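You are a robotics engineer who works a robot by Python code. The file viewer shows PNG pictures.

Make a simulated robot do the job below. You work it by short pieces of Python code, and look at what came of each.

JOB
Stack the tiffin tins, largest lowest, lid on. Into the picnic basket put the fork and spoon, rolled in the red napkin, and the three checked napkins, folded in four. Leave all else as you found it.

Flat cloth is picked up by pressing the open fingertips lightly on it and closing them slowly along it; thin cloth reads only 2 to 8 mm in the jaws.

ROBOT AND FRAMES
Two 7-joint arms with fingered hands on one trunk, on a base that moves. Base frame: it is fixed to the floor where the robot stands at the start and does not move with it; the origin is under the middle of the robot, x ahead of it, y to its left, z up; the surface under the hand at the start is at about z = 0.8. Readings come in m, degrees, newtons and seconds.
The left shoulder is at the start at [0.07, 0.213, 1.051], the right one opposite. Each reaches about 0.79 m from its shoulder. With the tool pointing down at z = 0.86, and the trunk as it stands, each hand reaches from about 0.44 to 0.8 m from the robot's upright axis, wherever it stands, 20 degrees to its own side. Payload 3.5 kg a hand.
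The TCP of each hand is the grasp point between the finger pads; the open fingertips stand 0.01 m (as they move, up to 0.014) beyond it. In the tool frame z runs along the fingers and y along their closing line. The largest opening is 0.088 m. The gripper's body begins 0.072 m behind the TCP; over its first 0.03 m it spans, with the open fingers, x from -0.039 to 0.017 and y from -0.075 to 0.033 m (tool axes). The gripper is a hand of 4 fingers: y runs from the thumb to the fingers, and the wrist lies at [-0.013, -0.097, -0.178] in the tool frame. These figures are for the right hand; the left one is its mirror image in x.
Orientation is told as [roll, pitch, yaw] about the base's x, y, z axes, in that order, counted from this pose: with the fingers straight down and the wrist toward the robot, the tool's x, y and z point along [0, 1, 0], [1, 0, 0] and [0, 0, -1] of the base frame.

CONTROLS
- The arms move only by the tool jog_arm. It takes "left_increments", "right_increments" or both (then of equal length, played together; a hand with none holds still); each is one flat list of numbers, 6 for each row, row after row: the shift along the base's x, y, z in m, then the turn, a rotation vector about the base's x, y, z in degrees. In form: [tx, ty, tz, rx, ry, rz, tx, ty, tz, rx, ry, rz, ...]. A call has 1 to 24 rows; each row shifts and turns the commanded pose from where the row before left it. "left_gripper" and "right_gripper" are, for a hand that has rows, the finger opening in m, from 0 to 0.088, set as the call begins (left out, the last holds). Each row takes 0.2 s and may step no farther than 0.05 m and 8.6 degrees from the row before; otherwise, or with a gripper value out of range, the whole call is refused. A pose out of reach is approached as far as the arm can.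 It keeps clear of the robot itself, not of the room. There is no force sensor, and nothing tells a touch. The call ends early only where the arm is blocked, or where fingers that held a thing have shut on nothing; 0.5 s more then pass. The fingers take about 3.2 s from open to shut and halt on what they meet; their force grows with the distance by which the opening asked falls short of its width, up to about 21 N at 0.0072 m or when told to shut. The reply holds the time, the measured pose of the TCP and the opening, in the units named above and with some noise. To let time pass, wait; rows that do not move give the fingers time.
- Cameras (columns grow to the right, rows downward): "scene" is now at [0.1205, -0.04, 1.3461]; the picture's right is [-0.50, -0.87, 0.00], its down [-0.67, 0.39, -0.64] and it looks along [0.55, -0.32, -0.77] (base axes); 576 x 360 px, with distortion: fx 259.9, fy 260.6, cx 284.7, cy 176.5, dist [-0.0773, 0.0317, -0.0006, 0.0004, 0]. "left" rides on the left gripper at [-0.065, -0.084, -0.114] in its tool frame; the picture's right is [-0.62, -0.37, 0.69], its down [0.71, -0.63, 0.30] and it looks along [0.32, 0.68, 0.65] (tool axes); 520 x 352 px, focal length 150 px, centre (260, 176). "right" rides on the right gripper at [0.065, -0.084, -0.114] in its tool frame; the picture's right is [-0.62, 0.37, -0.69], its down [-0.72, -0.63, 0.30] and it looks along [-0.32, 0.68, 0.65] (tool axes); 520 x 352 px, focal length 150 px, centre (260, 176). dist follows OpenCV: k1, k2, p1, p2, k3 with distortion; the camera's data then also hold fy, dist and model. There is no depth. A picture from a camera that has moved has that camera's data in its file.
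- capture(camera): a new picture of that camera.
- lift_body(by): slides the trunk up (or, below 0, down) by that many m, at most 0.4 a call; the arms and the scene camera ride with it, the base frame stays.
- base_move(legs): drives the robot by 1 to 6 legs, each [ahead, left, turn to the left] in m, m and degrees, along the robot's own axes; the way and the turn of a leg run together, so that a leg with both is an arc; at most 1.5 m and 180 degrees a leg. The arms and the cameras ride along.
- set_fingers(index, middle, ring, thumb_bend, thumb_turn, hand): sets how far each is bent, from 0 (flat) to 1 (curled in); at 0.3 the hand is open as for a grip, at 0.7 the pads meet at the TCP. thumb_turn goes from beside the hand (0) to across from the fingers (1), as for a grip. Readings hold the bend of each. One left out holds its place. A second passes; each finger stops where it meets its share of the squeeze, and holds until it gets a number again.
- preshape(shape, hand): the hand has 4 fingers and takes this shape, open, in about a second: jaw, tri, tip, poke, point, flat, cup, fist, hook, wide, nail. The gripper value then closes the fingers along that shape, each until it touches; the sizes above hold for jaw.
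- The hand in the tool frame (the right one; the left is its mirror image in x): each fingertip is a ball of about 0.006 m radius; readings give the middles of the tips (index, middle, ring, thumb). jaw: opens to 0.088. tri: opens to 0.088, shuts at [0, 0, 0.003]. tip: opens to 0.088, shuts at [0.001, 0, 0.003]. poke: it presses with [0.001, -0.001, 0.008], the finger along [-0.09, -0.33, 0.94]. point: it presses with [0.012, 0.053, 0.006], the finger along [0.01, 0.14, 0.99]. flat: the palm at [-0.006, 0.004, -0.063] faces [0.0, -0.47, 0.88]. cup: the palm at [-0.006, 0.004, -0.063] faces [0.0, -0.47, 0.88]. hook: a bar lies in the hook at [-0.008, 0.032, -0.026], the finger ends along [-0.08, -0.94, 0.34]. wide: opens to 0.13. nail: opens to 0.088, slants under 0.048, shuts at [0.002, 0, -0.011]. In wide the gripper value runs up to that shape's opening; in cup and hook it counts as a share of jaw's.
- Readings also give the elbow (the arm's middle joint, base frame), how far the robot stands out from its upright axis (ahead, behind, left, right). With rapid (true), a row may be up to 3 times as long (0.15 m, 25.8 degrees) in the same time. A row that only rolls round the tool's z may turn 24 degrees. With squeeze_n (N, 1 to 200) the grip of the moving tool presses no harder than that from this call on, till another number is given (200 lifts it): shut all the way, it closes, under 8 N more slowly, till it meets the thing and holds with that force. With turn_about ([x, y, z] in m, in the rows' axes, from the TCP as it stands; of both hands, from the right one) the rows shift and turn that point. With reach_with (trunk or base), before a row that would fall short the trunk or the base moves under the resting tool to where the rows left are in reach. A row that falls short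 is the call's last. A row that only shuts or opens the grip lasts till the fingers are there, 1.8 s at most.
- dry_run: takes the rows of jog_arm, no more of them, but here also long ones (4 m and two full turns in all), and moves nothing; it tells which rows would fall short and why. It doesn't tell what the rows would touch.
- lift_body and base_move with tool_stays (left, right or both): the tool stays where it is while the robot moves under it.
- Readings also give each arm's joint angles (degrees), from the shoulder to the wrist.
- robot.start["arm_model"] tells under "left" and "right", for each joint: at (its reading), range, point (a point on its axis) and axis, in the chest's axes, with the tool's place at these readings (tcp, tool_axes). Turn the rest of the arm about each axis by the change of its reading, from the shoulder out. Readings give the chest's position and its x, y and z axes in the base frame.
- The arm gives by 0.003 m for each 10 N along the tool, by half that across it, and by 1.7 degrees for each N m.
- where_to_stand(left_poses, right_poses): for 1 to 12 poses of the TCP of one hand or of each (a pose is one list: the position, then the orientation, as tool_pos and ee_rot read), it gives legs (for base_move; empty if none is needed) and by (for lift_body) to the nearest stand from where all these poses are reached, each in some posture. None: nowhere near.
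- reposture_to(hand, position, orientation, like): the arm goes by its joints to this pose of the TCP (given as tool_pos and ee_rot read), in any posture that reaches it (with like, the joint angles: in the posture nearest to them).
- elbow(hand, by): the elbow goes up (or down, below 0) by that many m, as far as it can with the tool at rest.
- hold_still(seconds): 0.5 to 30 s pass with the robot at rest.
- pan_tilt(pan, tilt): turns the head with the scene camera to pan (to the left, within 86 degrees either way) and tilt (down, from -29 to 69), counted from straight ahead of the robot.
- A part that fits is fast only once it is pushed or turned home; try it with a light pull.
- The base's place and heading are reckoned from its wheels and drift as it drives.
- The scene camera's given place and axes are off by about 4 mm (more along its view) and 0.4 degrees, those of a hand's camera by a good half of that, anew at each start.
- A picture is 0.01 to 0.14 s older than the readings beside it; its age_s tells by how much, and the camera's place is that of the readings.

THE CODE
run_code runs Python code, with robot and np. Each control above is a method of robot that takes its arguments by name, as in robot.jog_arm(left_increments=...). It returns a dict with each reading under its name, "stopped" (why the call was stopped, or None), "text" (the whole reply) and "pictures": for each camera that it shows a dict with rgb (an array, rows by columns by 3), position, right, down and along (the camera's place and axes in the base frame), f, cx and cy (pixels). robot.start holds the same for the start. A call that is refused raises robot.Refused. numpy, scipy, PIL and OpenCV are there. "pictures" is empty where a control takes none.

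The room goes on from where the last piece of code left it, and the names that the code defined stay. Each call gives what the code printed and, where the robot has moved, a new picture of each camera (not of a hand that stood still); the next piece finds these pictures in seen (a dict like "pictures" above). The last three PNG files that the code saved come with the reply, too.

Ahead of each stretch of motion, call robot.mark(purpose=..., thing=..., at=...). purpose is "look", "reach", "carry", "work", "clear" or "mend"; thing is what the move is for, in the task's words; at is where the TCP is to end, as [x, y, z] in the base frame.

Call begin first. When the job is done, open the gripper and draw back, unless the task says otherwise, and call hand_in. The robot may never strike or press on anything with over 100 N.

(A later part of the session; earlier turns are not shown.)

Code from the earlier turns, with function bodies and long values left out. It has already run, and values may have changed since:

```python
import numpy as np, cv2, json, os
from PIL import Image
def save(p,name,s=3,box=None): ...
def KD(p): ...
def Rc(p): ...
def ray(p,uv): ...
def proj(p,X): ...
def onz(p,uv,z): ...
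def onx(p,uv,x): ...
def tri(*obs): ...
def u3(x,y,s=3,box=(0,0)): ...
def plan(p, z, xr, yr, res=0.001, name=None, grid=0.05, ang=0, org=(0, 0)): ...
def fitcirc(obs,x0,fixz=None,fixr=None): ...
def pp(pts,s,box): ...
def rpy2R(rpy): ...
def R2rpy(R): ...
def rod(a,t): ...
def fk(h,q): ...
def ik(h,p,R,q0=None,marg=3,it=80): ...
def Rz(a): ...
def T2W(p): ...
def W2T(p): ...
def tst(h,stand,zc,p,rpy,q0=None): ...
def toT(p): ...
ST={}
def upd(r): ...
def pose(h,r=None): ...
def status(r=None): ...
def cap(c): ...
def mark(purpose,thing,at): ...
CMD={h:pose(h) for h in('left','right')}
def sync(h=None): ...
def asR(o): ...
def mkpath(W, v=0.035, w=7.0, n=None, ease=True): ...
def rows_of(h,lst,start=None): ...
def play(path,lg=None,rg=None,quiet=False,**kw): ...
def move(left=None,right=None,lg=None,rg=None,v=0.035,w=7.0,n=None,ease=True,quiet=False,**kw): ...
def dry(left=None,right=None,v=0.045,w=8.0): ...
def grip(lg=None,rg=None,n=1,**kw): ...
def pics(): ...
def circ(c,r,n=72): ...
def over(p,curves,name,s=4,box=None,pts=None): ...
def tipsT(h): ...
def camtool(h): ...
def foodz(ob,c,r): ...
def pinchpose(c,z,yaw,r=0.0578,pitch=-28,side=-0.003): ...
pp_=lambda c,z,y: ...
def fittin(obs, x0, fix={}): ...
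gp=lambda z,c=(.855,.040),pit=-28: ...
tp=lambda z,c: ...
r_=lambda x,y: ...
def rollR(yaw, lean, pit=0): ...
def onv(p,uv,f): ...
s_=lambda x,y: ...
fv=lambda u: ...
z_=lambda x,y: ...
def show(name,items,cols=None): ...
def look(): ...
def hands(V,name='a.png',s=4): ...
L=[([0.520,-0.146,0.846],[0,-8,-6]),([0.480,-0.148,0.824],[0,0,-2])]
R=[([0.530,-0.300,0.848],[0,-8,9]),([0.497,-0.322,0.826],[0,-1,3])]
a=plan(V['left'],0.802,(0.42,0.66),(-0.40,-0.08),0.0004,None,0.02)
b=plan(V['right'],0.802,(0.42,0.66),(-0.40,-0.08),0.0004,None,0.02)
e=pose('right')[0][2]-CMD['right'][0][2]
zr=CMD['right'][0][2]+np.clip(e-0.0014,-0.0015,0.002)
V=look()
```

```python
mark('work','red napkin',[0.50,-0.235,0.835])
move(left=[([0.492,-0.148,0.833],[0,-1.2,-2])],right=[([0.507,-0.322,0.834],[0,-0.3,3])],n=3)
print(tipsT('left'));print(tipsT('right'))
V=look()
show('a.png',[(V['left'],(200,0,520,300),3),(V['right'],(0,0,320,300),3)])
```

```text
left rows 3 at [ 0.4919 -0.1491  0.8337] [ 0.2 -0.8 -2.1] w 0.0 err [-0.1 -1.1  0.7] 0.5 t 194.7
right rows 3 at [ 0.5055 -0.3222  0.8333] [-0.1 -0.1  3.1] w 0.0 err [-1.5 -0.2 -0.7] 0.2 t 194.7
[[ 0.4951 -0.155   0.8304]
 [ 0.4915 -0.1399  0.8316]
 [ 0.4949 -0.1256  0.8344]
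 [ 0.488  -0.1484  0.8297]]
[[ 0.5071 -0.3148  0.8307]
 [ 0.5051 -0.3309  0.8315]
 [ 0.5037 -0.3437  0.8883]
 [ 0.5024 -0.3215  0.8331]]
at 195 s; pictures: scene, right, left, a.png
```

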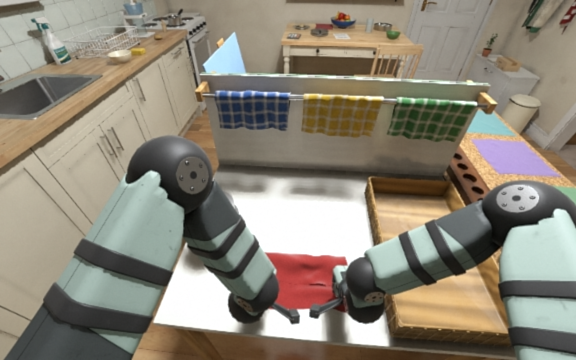

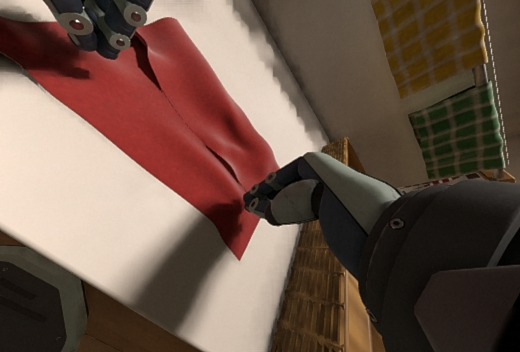

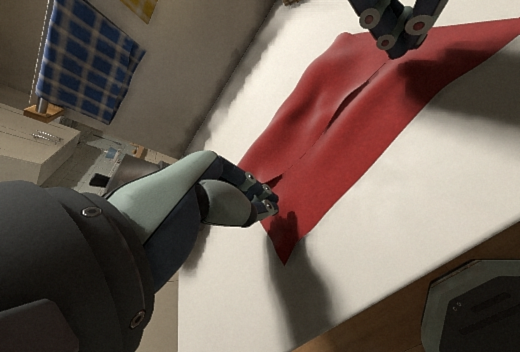

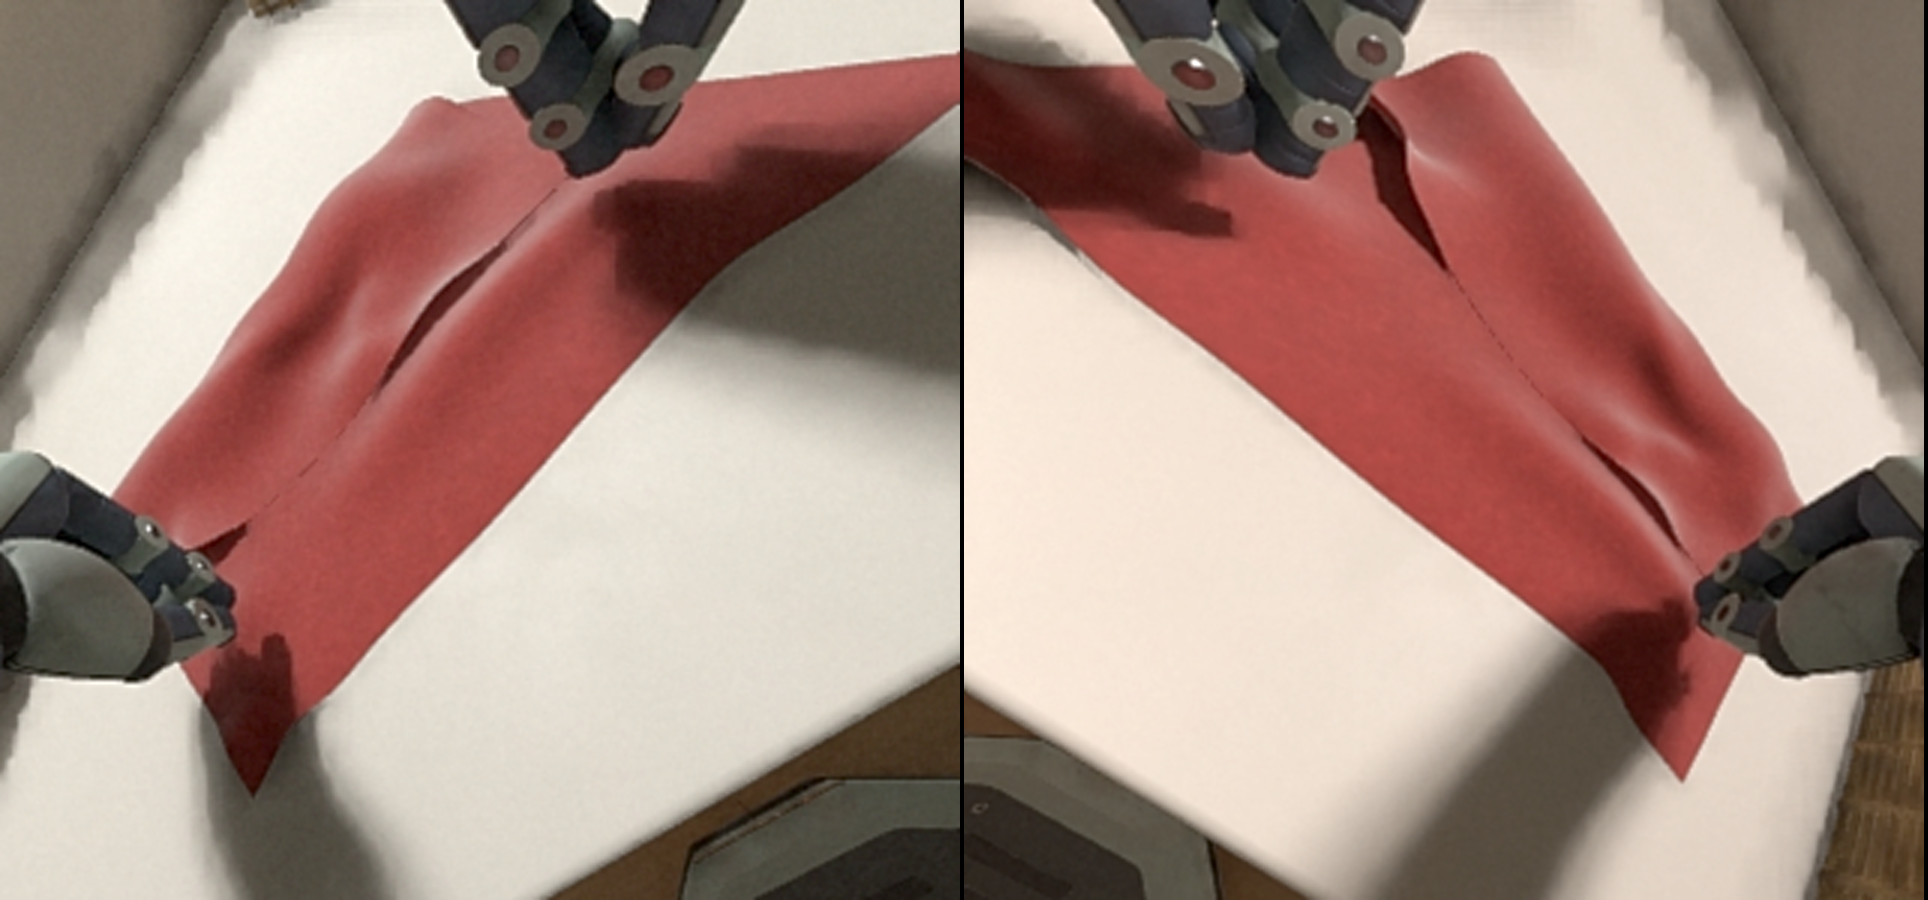

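```python
a=plan(V['left'],0.802,(0.42,0.66),(-0.40,-0.08),0.0004,None,0.02)
b=plan(V['right'],0.802,(0.42,0.66),(-0.40,-0.08),0.0004,None,0.02)
Image.fromarray(np.hstack([a,b])).save('p1.png')
print(robot.start['text'][:200] if 'text' in robot.start else '')
print(ST.keys())
```

```text
clock: 0.0
left_tool_pos: [0.515, 0.0534, 0.9636]
left_ee_rot: [0.3, 0.4, 0.3]
left_width: 0.0875
left_shape: jaw
left_bend: [0.3, 0.3, 0.3, 0.3, 0.97]
left_fingertips: [[-0.0052, 0.0499, 0.002], [0.0
dict_keys(['stopped', 'text', 'clock', 'left_tool_pos', 'left_ee_rot', 'left_width', 'left_shape', 'left_bend', 'left_fingertips', 'left_joint angles', 'left_elbow', 'right_tool_pos', 'right_ee_rot', 'right_width', 'right_shape', 'right_bend', 'right_fingertips', 'right_joint angles', 'right_elbow', "left joints allow a turn about the tool's z of", "right joints allow a turn about the tool's z of", 'trunk travel left (down, up)', 'robot x, y, heading', 'stands out', 'chest position', 'chest axes', 'head pan, tilt', 'pictures'])
at 195 s; pictures: p1.png
```

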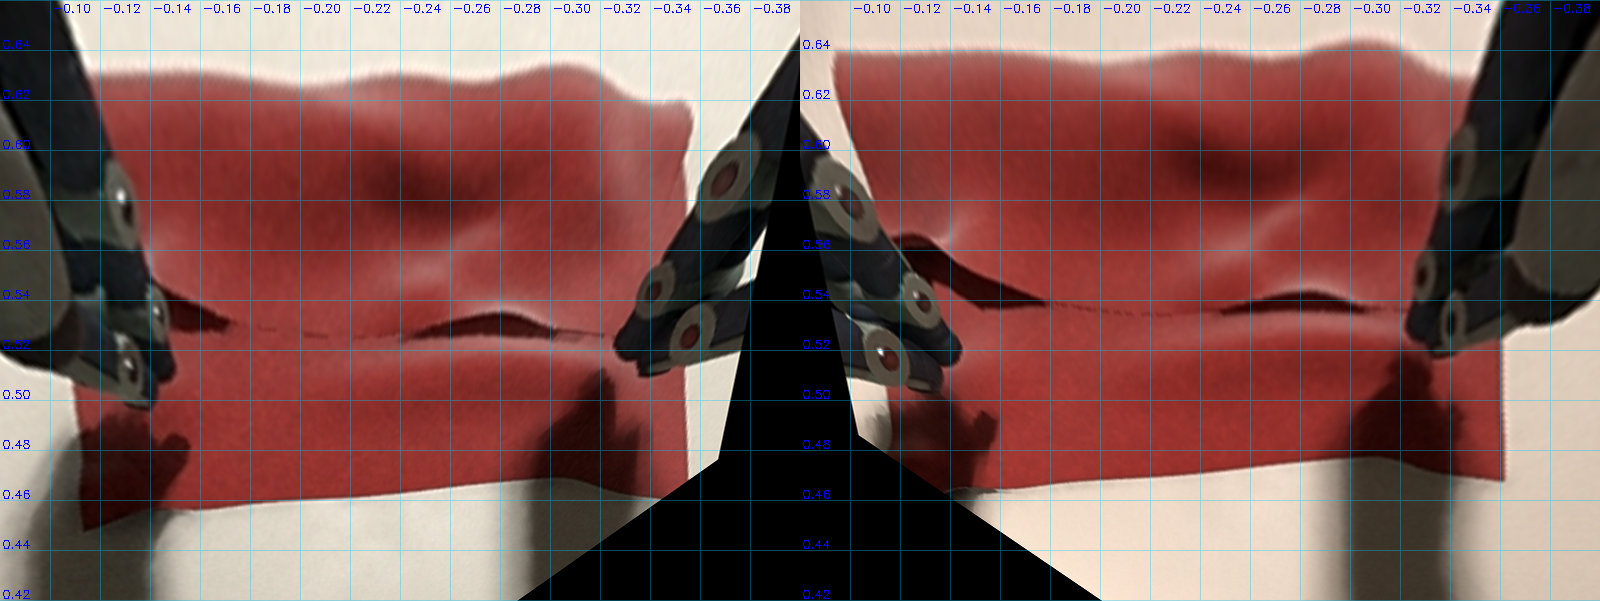

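```python
mark('mend','red napkin',[0.50,-0.235,0.81])
move(left=[([0.493,-0.149,0.826],[0,0,-2])],right=[([0.509,-0.320,0.826],[0,0.3,3])],lg=0.054,rg=0.045,n=5,squeeze_n=200)
move(left=[([0.493,-0.149,0.8095],None)],right=[([0.509,-0.320,0.8092],None)],n=3)
print(tipsT('left'));print(tipsT('right'))
move(left=[([0.509,-0.149,0.8095],None)],right=[([0.522,-0.320,0.8092],None)],lg=0.022,rg=0.02,n=6,ease=False,squeeze_n=10)
print(tipsT('left'));print(tipsT('right'))
V=look()
show('a.png',[(V['left'],(200,0,520,300),3),(V['right'],(0,0,320,300),3)])
```

```text
left rows 5 at [ 0.4929 -0.1495  0.8258] [ 0.2  0.3 -2.1] w 0.0536 err [-0.1 -0.5 -0.2] 0.4 t 196.1
right rows 5 at [ 0.5078 -0.32    0.8258] [-0.1  0.5  3.1] w 0.0444 err [-1.2 -0.  -0.2] 0.2 t 196.1
left rows 3 at [ 0.4929 -0.1495  0.8102] [ 0.1  0.2 -2.1] w 0.0536 err [-0.1 -0.5  0.7] 0.2 t 197.1
right rows 3 at [ 0.5092 -0.3197  0.8112] [-0.  -0.1  3.1] w 0.0437 err [0.2 0.3 2. ] 0.4 t 197.1
[[ 0.5258 -0.1549  0.8072]
 [ 0.5267 -0.1416  0.8061]
 [ 0.5269 -0.1278  0.809 ]
 [ 0.4595 -0.1486  0.8077]]
[[ 0.5362 -0.3115  0.8083]
 [ 0.5373 -0.3257  0.8076]
 [ 0.5037 -0.3415  0.8583]
 [ 0.4796 -0.3211  0.8094]]
left rows 6 at [ 0.5086 -0.1488  0.8094] [ 0.1  0.3 -2.1] w 0.0164 err [-0.4  0.2 -0.1] 0.3 t 198.8
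right rows 6 at [ 0.5217 -0.3194  0.8105] [0.1 0.1 3.1] w 0.0164 err [-0.3  0.6  1.3] 0.2 t 198.8
[[ 0.5194 -0.1539  0.8078]
 [ 0.523  -0.1394  0.8066]
 [ 0.5207 -0.1262  0.8087]
 [ 0.4994 -0.1487  0.8086]]
[[ 0.5313 -0.3124  0.8076]
 [ 0.5337 -0.3258  0.8081]
 [ 0.518  -0.34    0.8637]
 [ 0.5112 -0.3197  0.8089]]
at 199 s; pictures: scene, right, left, a.png
```

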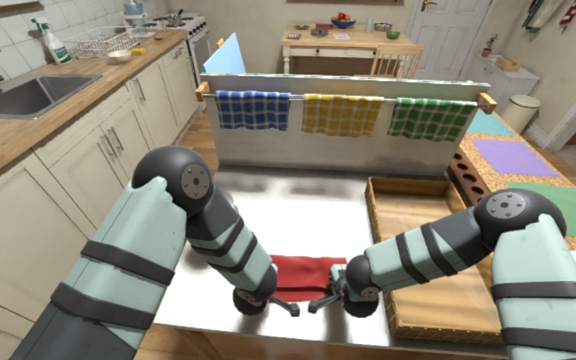

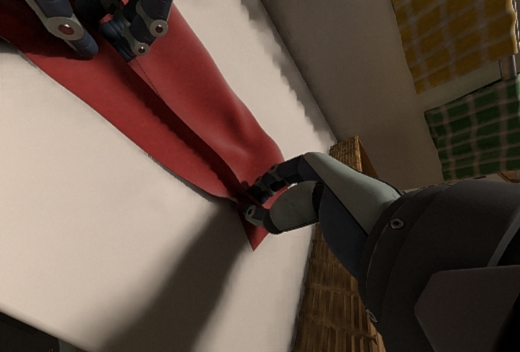

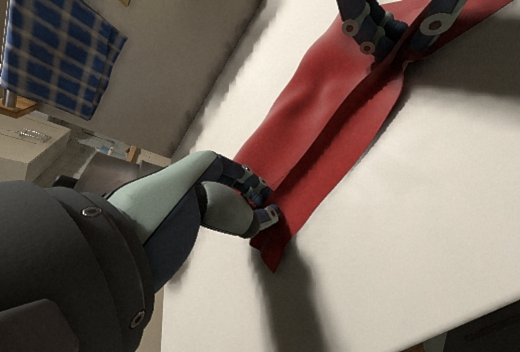

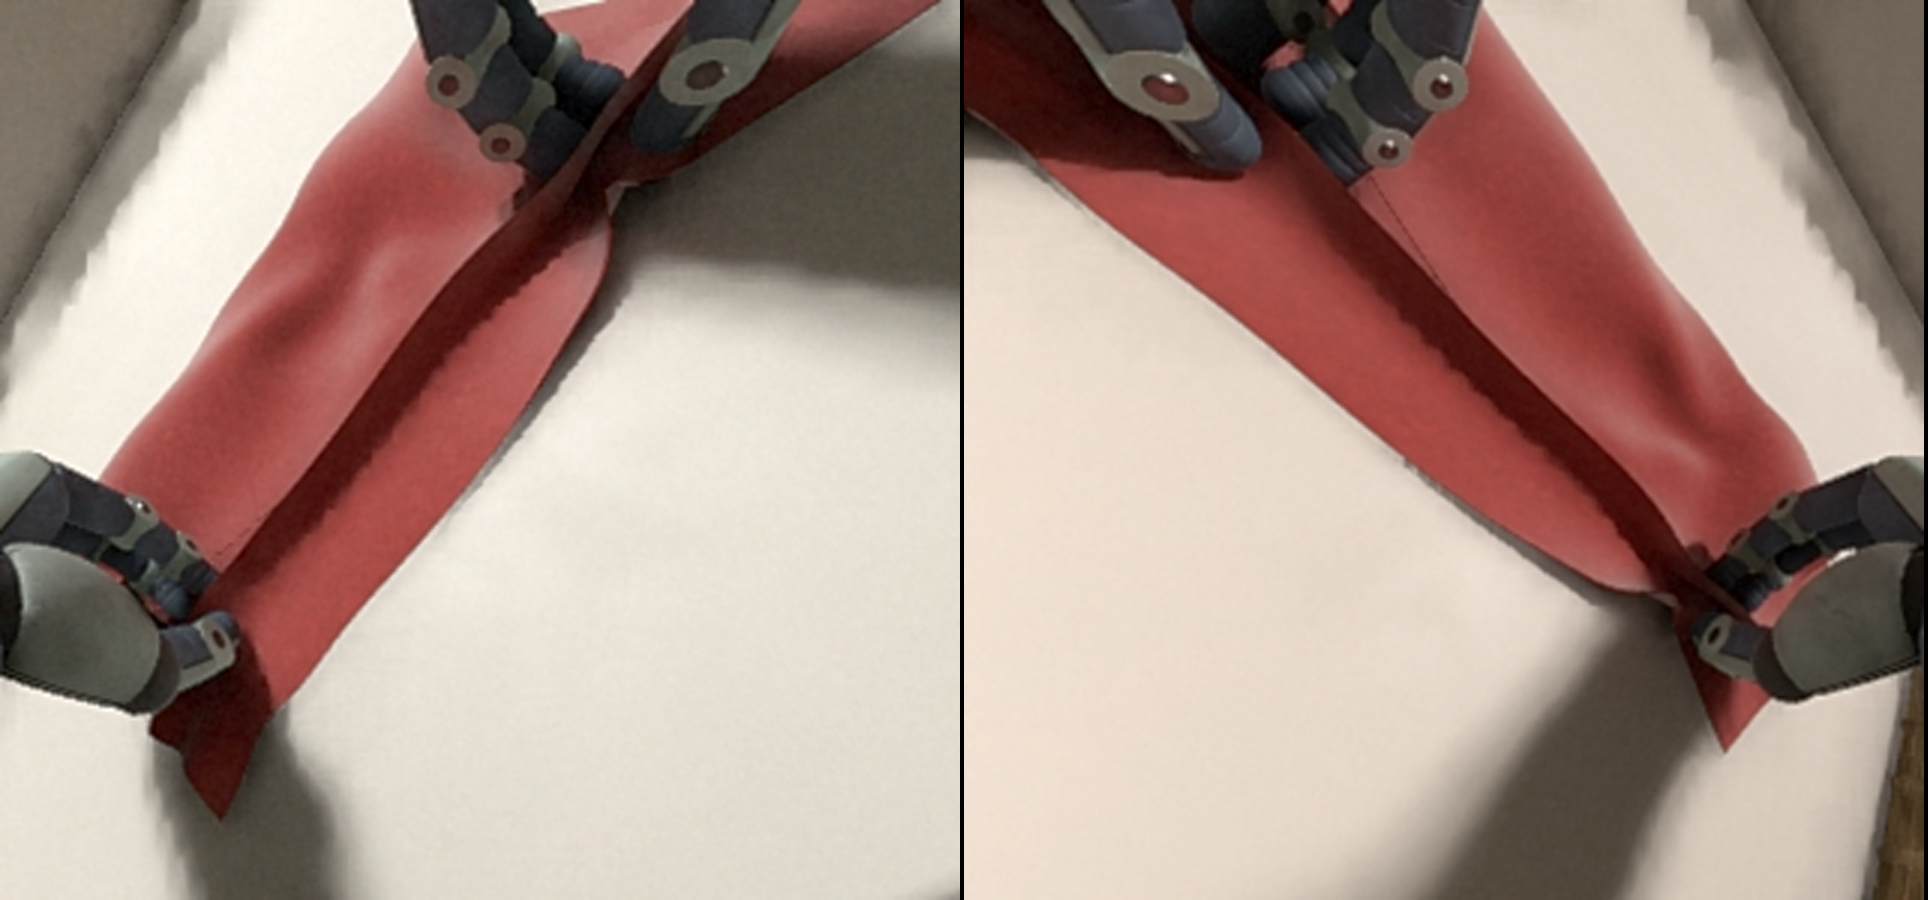

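```python
mark('work','red napkin',[0.52,-0.235,0.835])
move(left=[([0.510,-0.149,0.8093],None)],right=[([0.523,-0.320,0.8097],None)],lg=0,rg=0,n=3,ease=False,squeeze_n=10)
print(tipsT('left'));print(tipsT('right'))
move(left=[([0.514,-0.149,0.835],None)],right=[([0.527,-0.320,0.836],None)],n=3)
print(tipsT('left'));print(tipsT('right'))
V=look()
show('a.png',[(V['left'],(200,0,520,300),3),(V['right'],(0,0,320,300),3)])
```

```text
left rows 3 at [ 0.5096 -0.1496  0.8096] [ 0.1  0.3 -2.1] w 0.008 err [-0.4 -0.6  0.3] 0.3 t 200.1
right rows 3 at [ 0.5223 -0.3201  0.8113] [0.1 0.1 3.1] w 0.0109 err [-0.7 -0.1  1.6] 0.2 t 200.1
[[ 0.516  -0.1551  0.8067]
 [ 0.5178 -0.1409  0.8075]
 [ 0.5157 -0.1264  0.809 ]
 [ 0.5043 -0.1498  0.8098]]
[[ 0.5309 -0.3134  0.81  ]
 [ 0.5306 -0.3259  0.8111]
 [ 0.5197 -0.3414  0.8664]
 [ 0.5161 -0.3212  0.811 ]]
left rows 3 at [ 0.5132 -0.1495  0.8348] [ 0.1  0.3 -2.1] w 0.0059 err [-0.8 -0.5 -0.2] 0.3 t 201.2
right rows 3 at [ 0.5256 -0.3199  0.8361] [0.  0.3 3.1] w 0.0073 err [-1.4  0.1  0.1] 0.1 t 201.2
[[ 0.5197 -0.1549  0.8319]
 [ 0.5214 -0.1408  0.8327]
 [ 0.5171 -0.1271  0.8336]
 [ 0.5093 -0.1502  0.8332]]
[[ 0.5333 -0.3129  0.8325]
 [ 0.5333 -0.3267  0.8335]
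 [ 0.5231 -0.3412  0.8912]
 [ 0.5213 -0.3209  0.8355]]
at 201 s; pictures: scene, right, left, a.png
```

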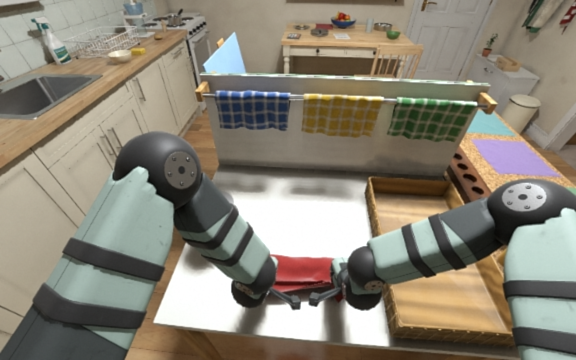

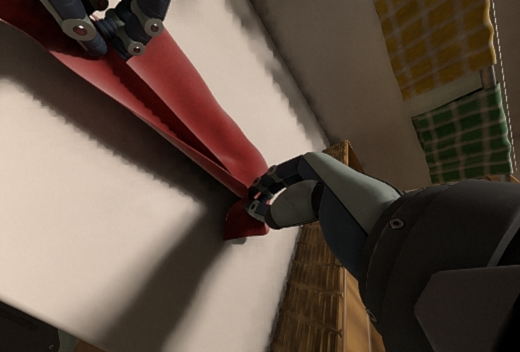

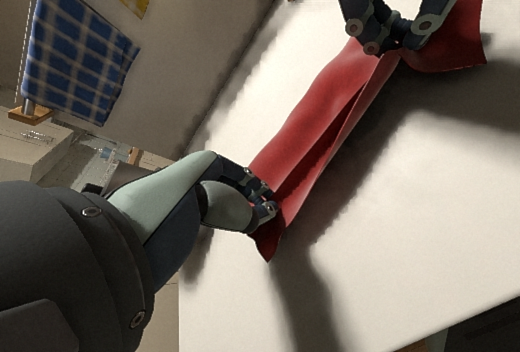

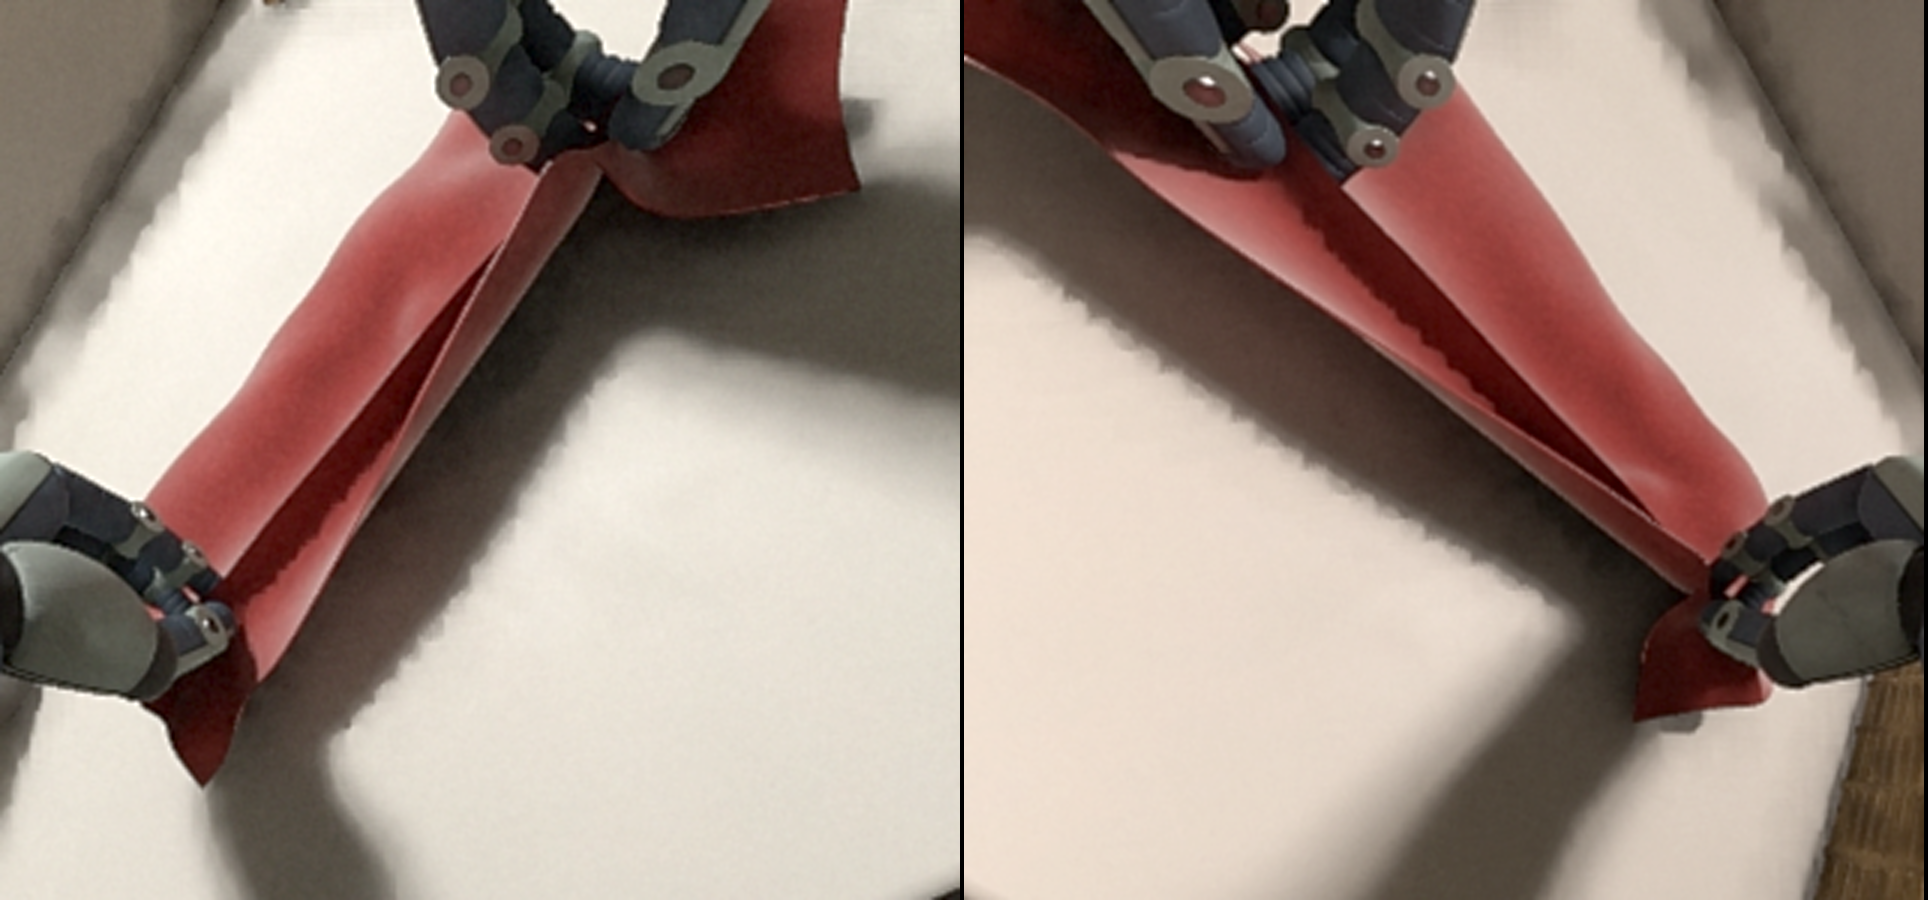

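```python
show('a.png',[(V['left'],(310,0,450,120),7),(V['right'],(40,0,180,120),7)])
save(V['scene'],'s.png',8,(240,230,380,330))
```

```text
at 201 s; pictures: a.png, s.png
```

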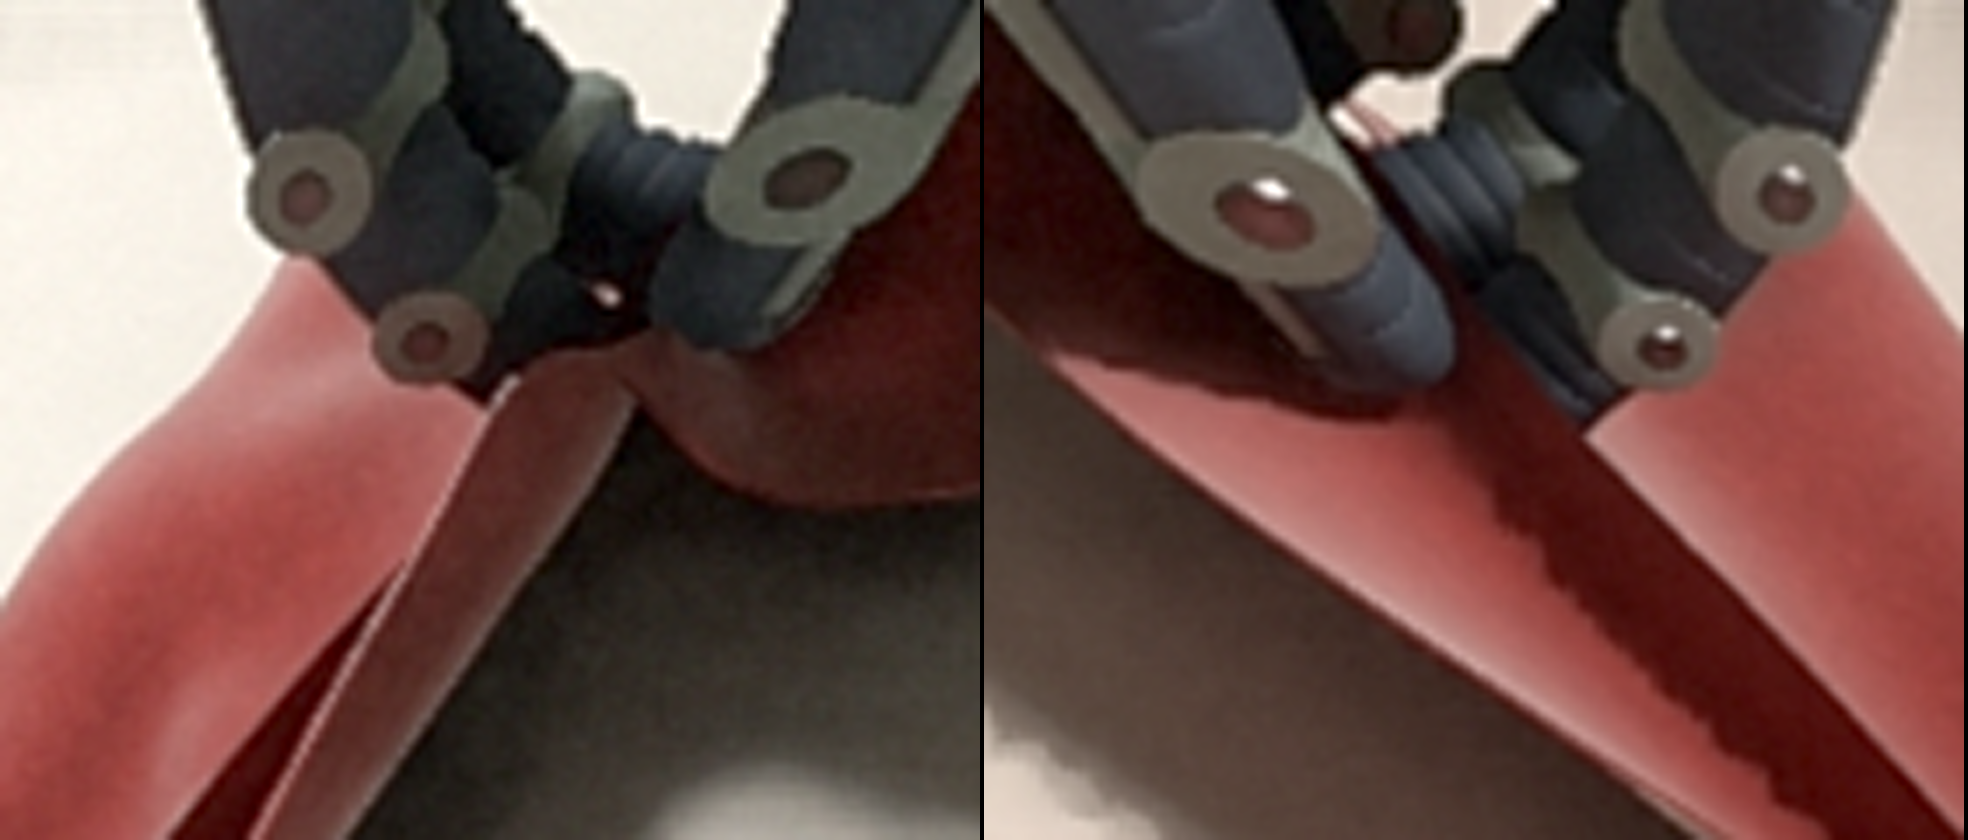

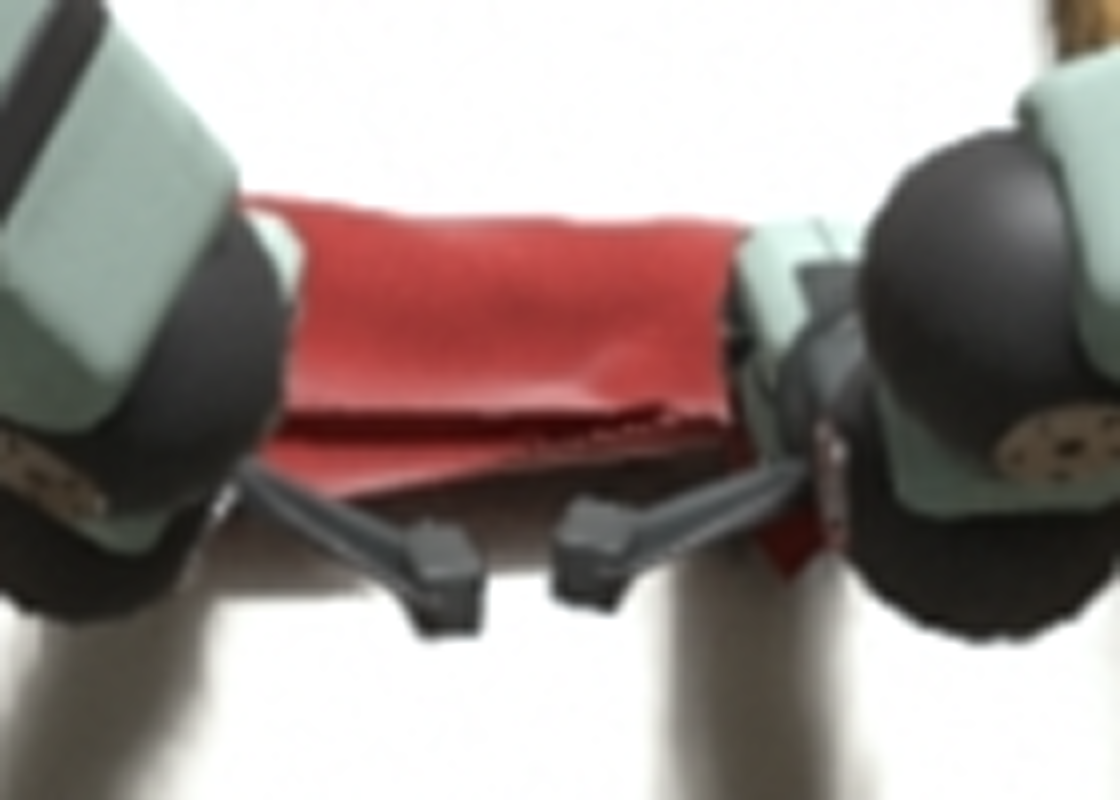

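```python
mark('work','red napkin',[0.565,-0.235,0.865])
move(left=[([0.530,-0.149,0.856],[0,2,-2]),([0.556,-0.149,0.866],[0,5,-2])],right=[([0.541,-0.320,0.857],[0,2,3]),([0.566,-0.320,0.867],[0,5,3])],n=5)
V=look()
show('a.png',[(V['left'],(200,0,520,300),3),(V['right'],(0,0,320,300),3)])
save(V['scene'],'s.png',8,(240,220,380,320))
```

```text
left rows 5 at [ 0.5556 -0.1495  0.866 ] [-0.   4.9 -2. ] w 0.0046 err [-0.4 -0.5 -0. ] 0.1 t 202.8
right rows 5 at [ 0.5648 -0.3197  0.8667] [0.  5.1 3.3] w 0.007 err [-1.2  0.3 -0.3] 0.3 t 202.8
at 203 s; pictures: scene, right, left, a.png, s.png
```

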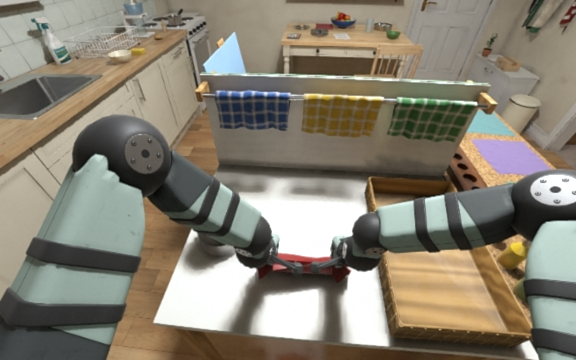

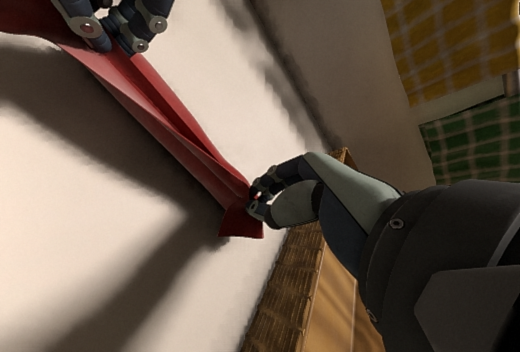

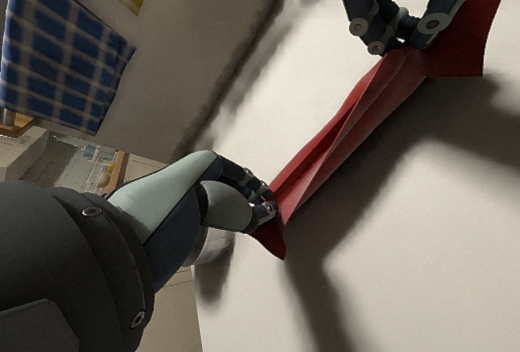

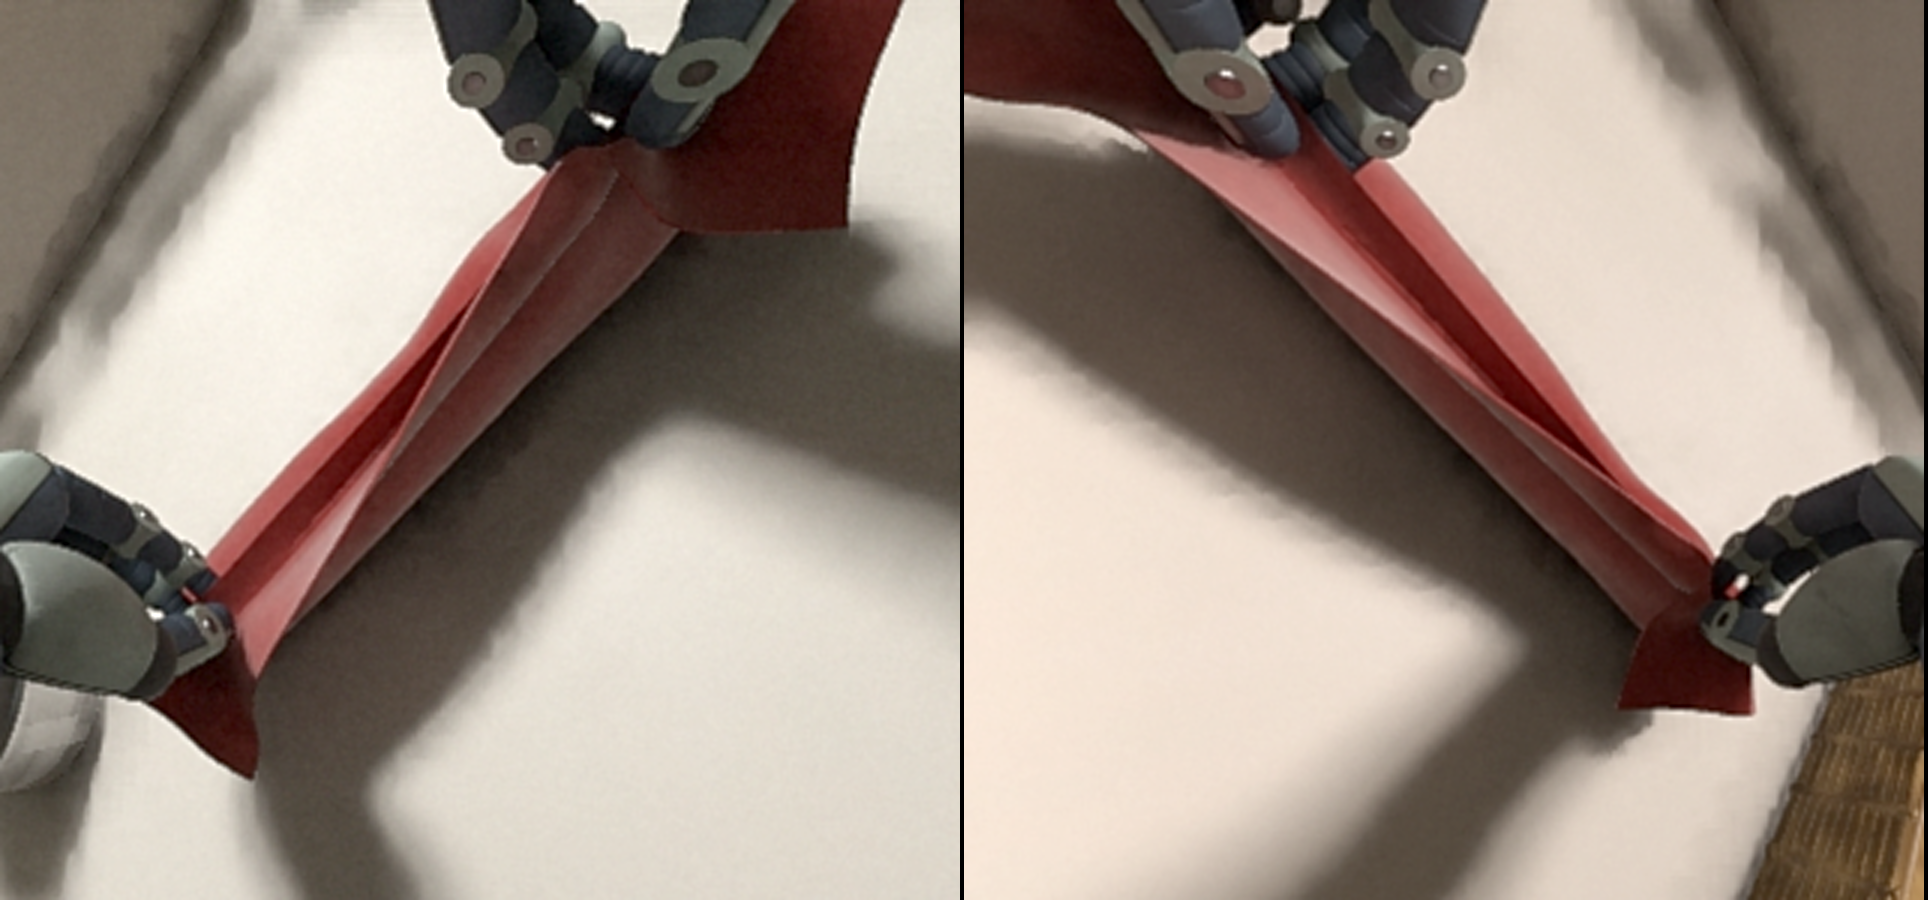

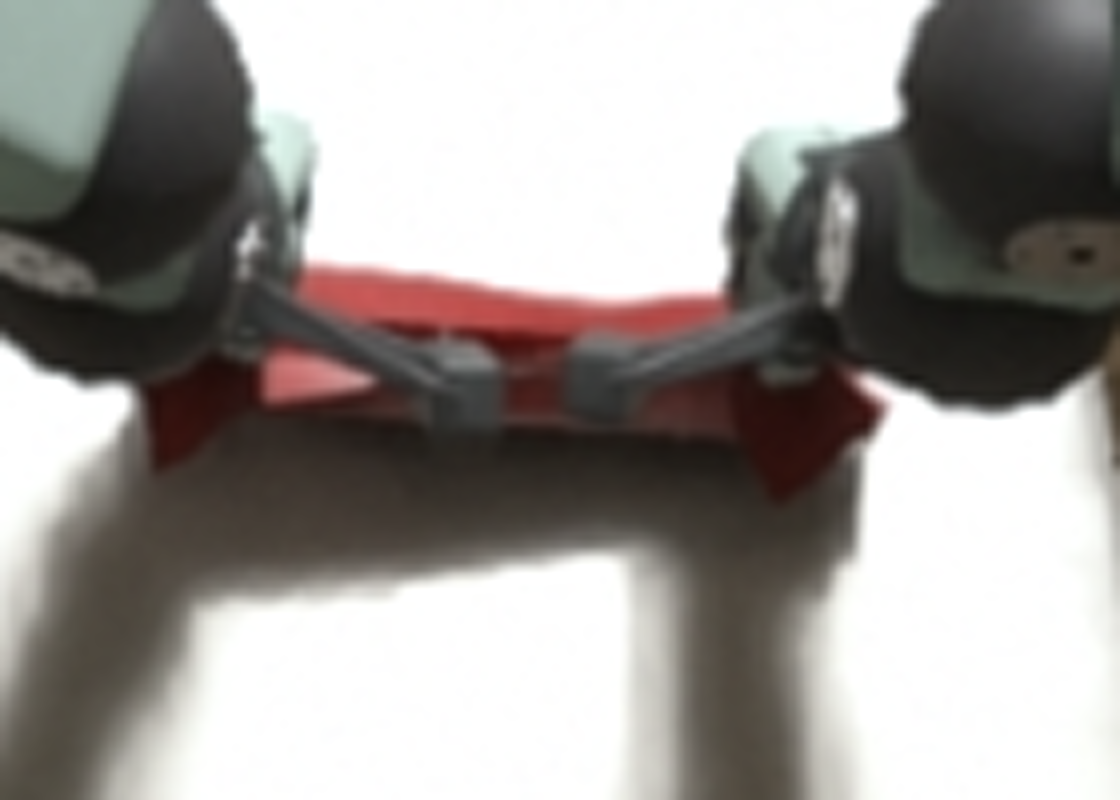

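```python
a=plan(V['left'],0.805,(0.48,0.72),(-0.42,-0.06),0.0004,None,0.02)
b=plan(V['right'],0.805,(0.48,0.72),(-0.42,-0.06),0.0004,None,0.02)
Image.fromarray(np.hstack([a,b])).save('p1.png')
plan(V['scene'],0.805,(0.48,0.72),(-0.42,-0.06),0.0004,'p2.png',0.02)
for c in V: print(c,V[c]['position'])
```

```text
scene [ 0.2163 -0.2165  1.4763]
left [ 0.4795 -0.2121  0.986 ]
right [ 0.4872 -0.2592  0.989 ]
at 203 s; pictures: p1.png, p2.png
```

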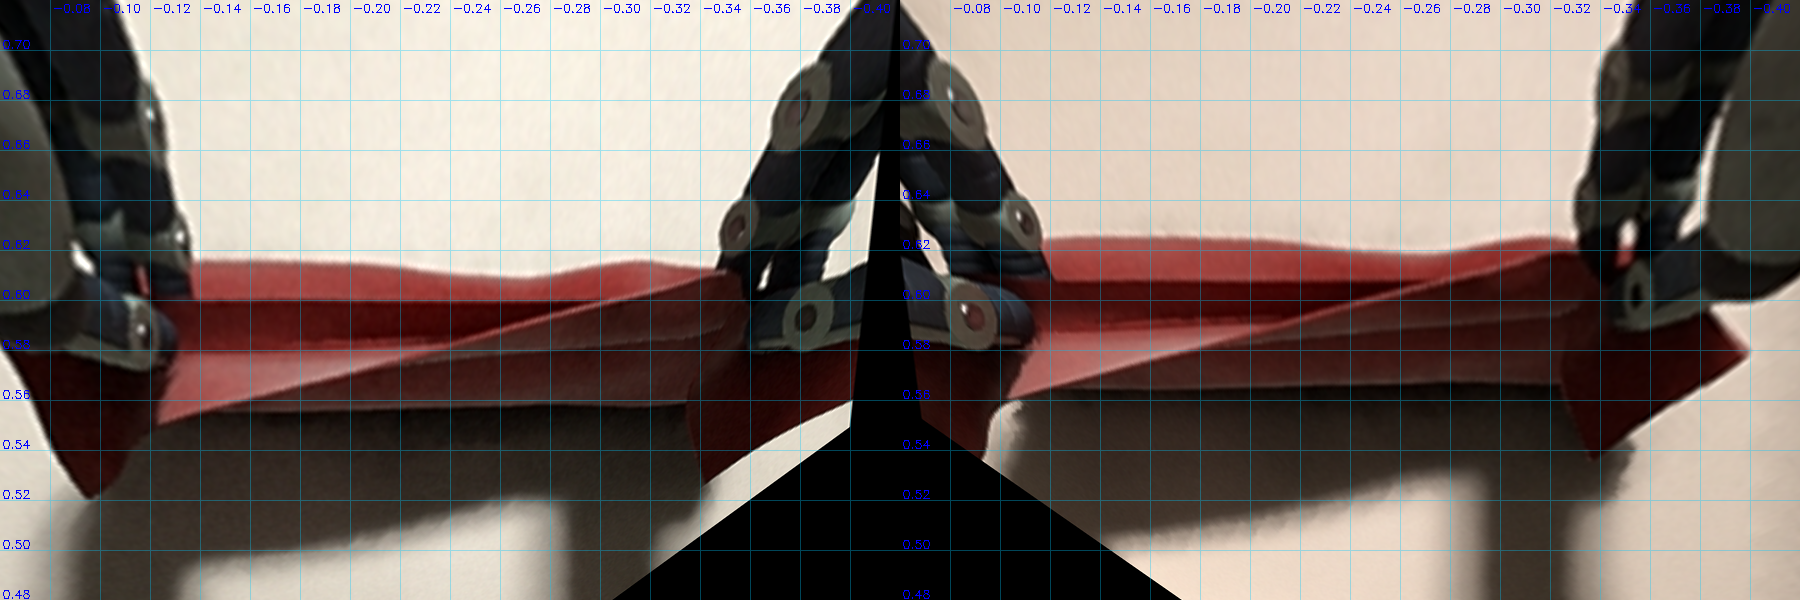

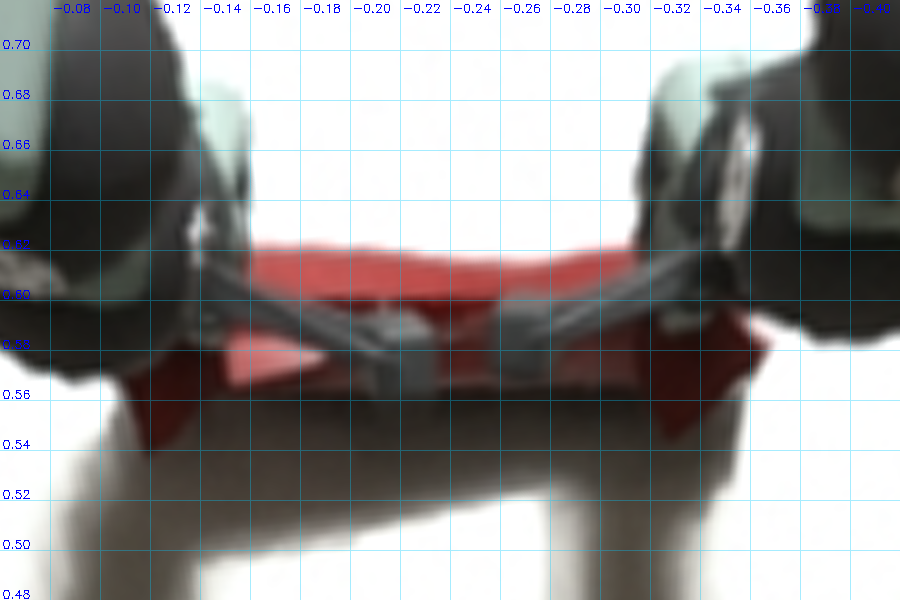

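```python
mark('work','red napkin',[0.62,-0.235,0.84])
L=[([0.588,-0.149,0.860],[0,12,-2]),([0.613,-0.149,0.840],[0,22,-2])]
R=[([0.597,-0.320,0.861],[0,12,3]),([0.622,-0.320,0.841],[0,22,3])]
dry(left=L,right=R)
move(left=L,right=R,n=6)
V=look()
show('a.png',[(V['left'],(200,0,520,300),3),(V['right'],(0,0,320,300),3)])
a=plan(V['left'],0.815,(0.50,0.70),(-0.42,-0.06),0.0004,None,0.02)
b=plan(V['right'],0.815,(0.50,0.70),(-0.42,-0.06),0.0004,None,0.02)
Image.fromarray(np.hstack([a,b])).save('p1.png')
```

```text
every row is in reach
left fingertips at the last pose, as now bent (base frame): [[0.58, -0.262, 0.834], [0.583, -0.248, 0.834], [0.584, -0.234, 0.838], [0.572, -0.256, 0.84]]
right fingertips at the last pose, as now bent (base frame): [[0.562, -0.418, 0.835], [0.559, -0.433, 0.836], [0.568, -0.448, 0.893], [0.55, -0.424, 0.841]]
left rows 6 at [ 0.6125 -0.1499  0.8398] [-0.1 22.1 -2.1] w 0.0046 err [-0.5 -0.9 -0.2] 0.1 t 204.5
right rows 6 at [ 0.6205 -0.3195  0.8416] [ 0.2 22.2  3.1] w 0.007 err [-1.5  0.5  0.6] 0.3 t 204.5
at 204 s; pictures: scene, right, left, a.png, p1.png
```

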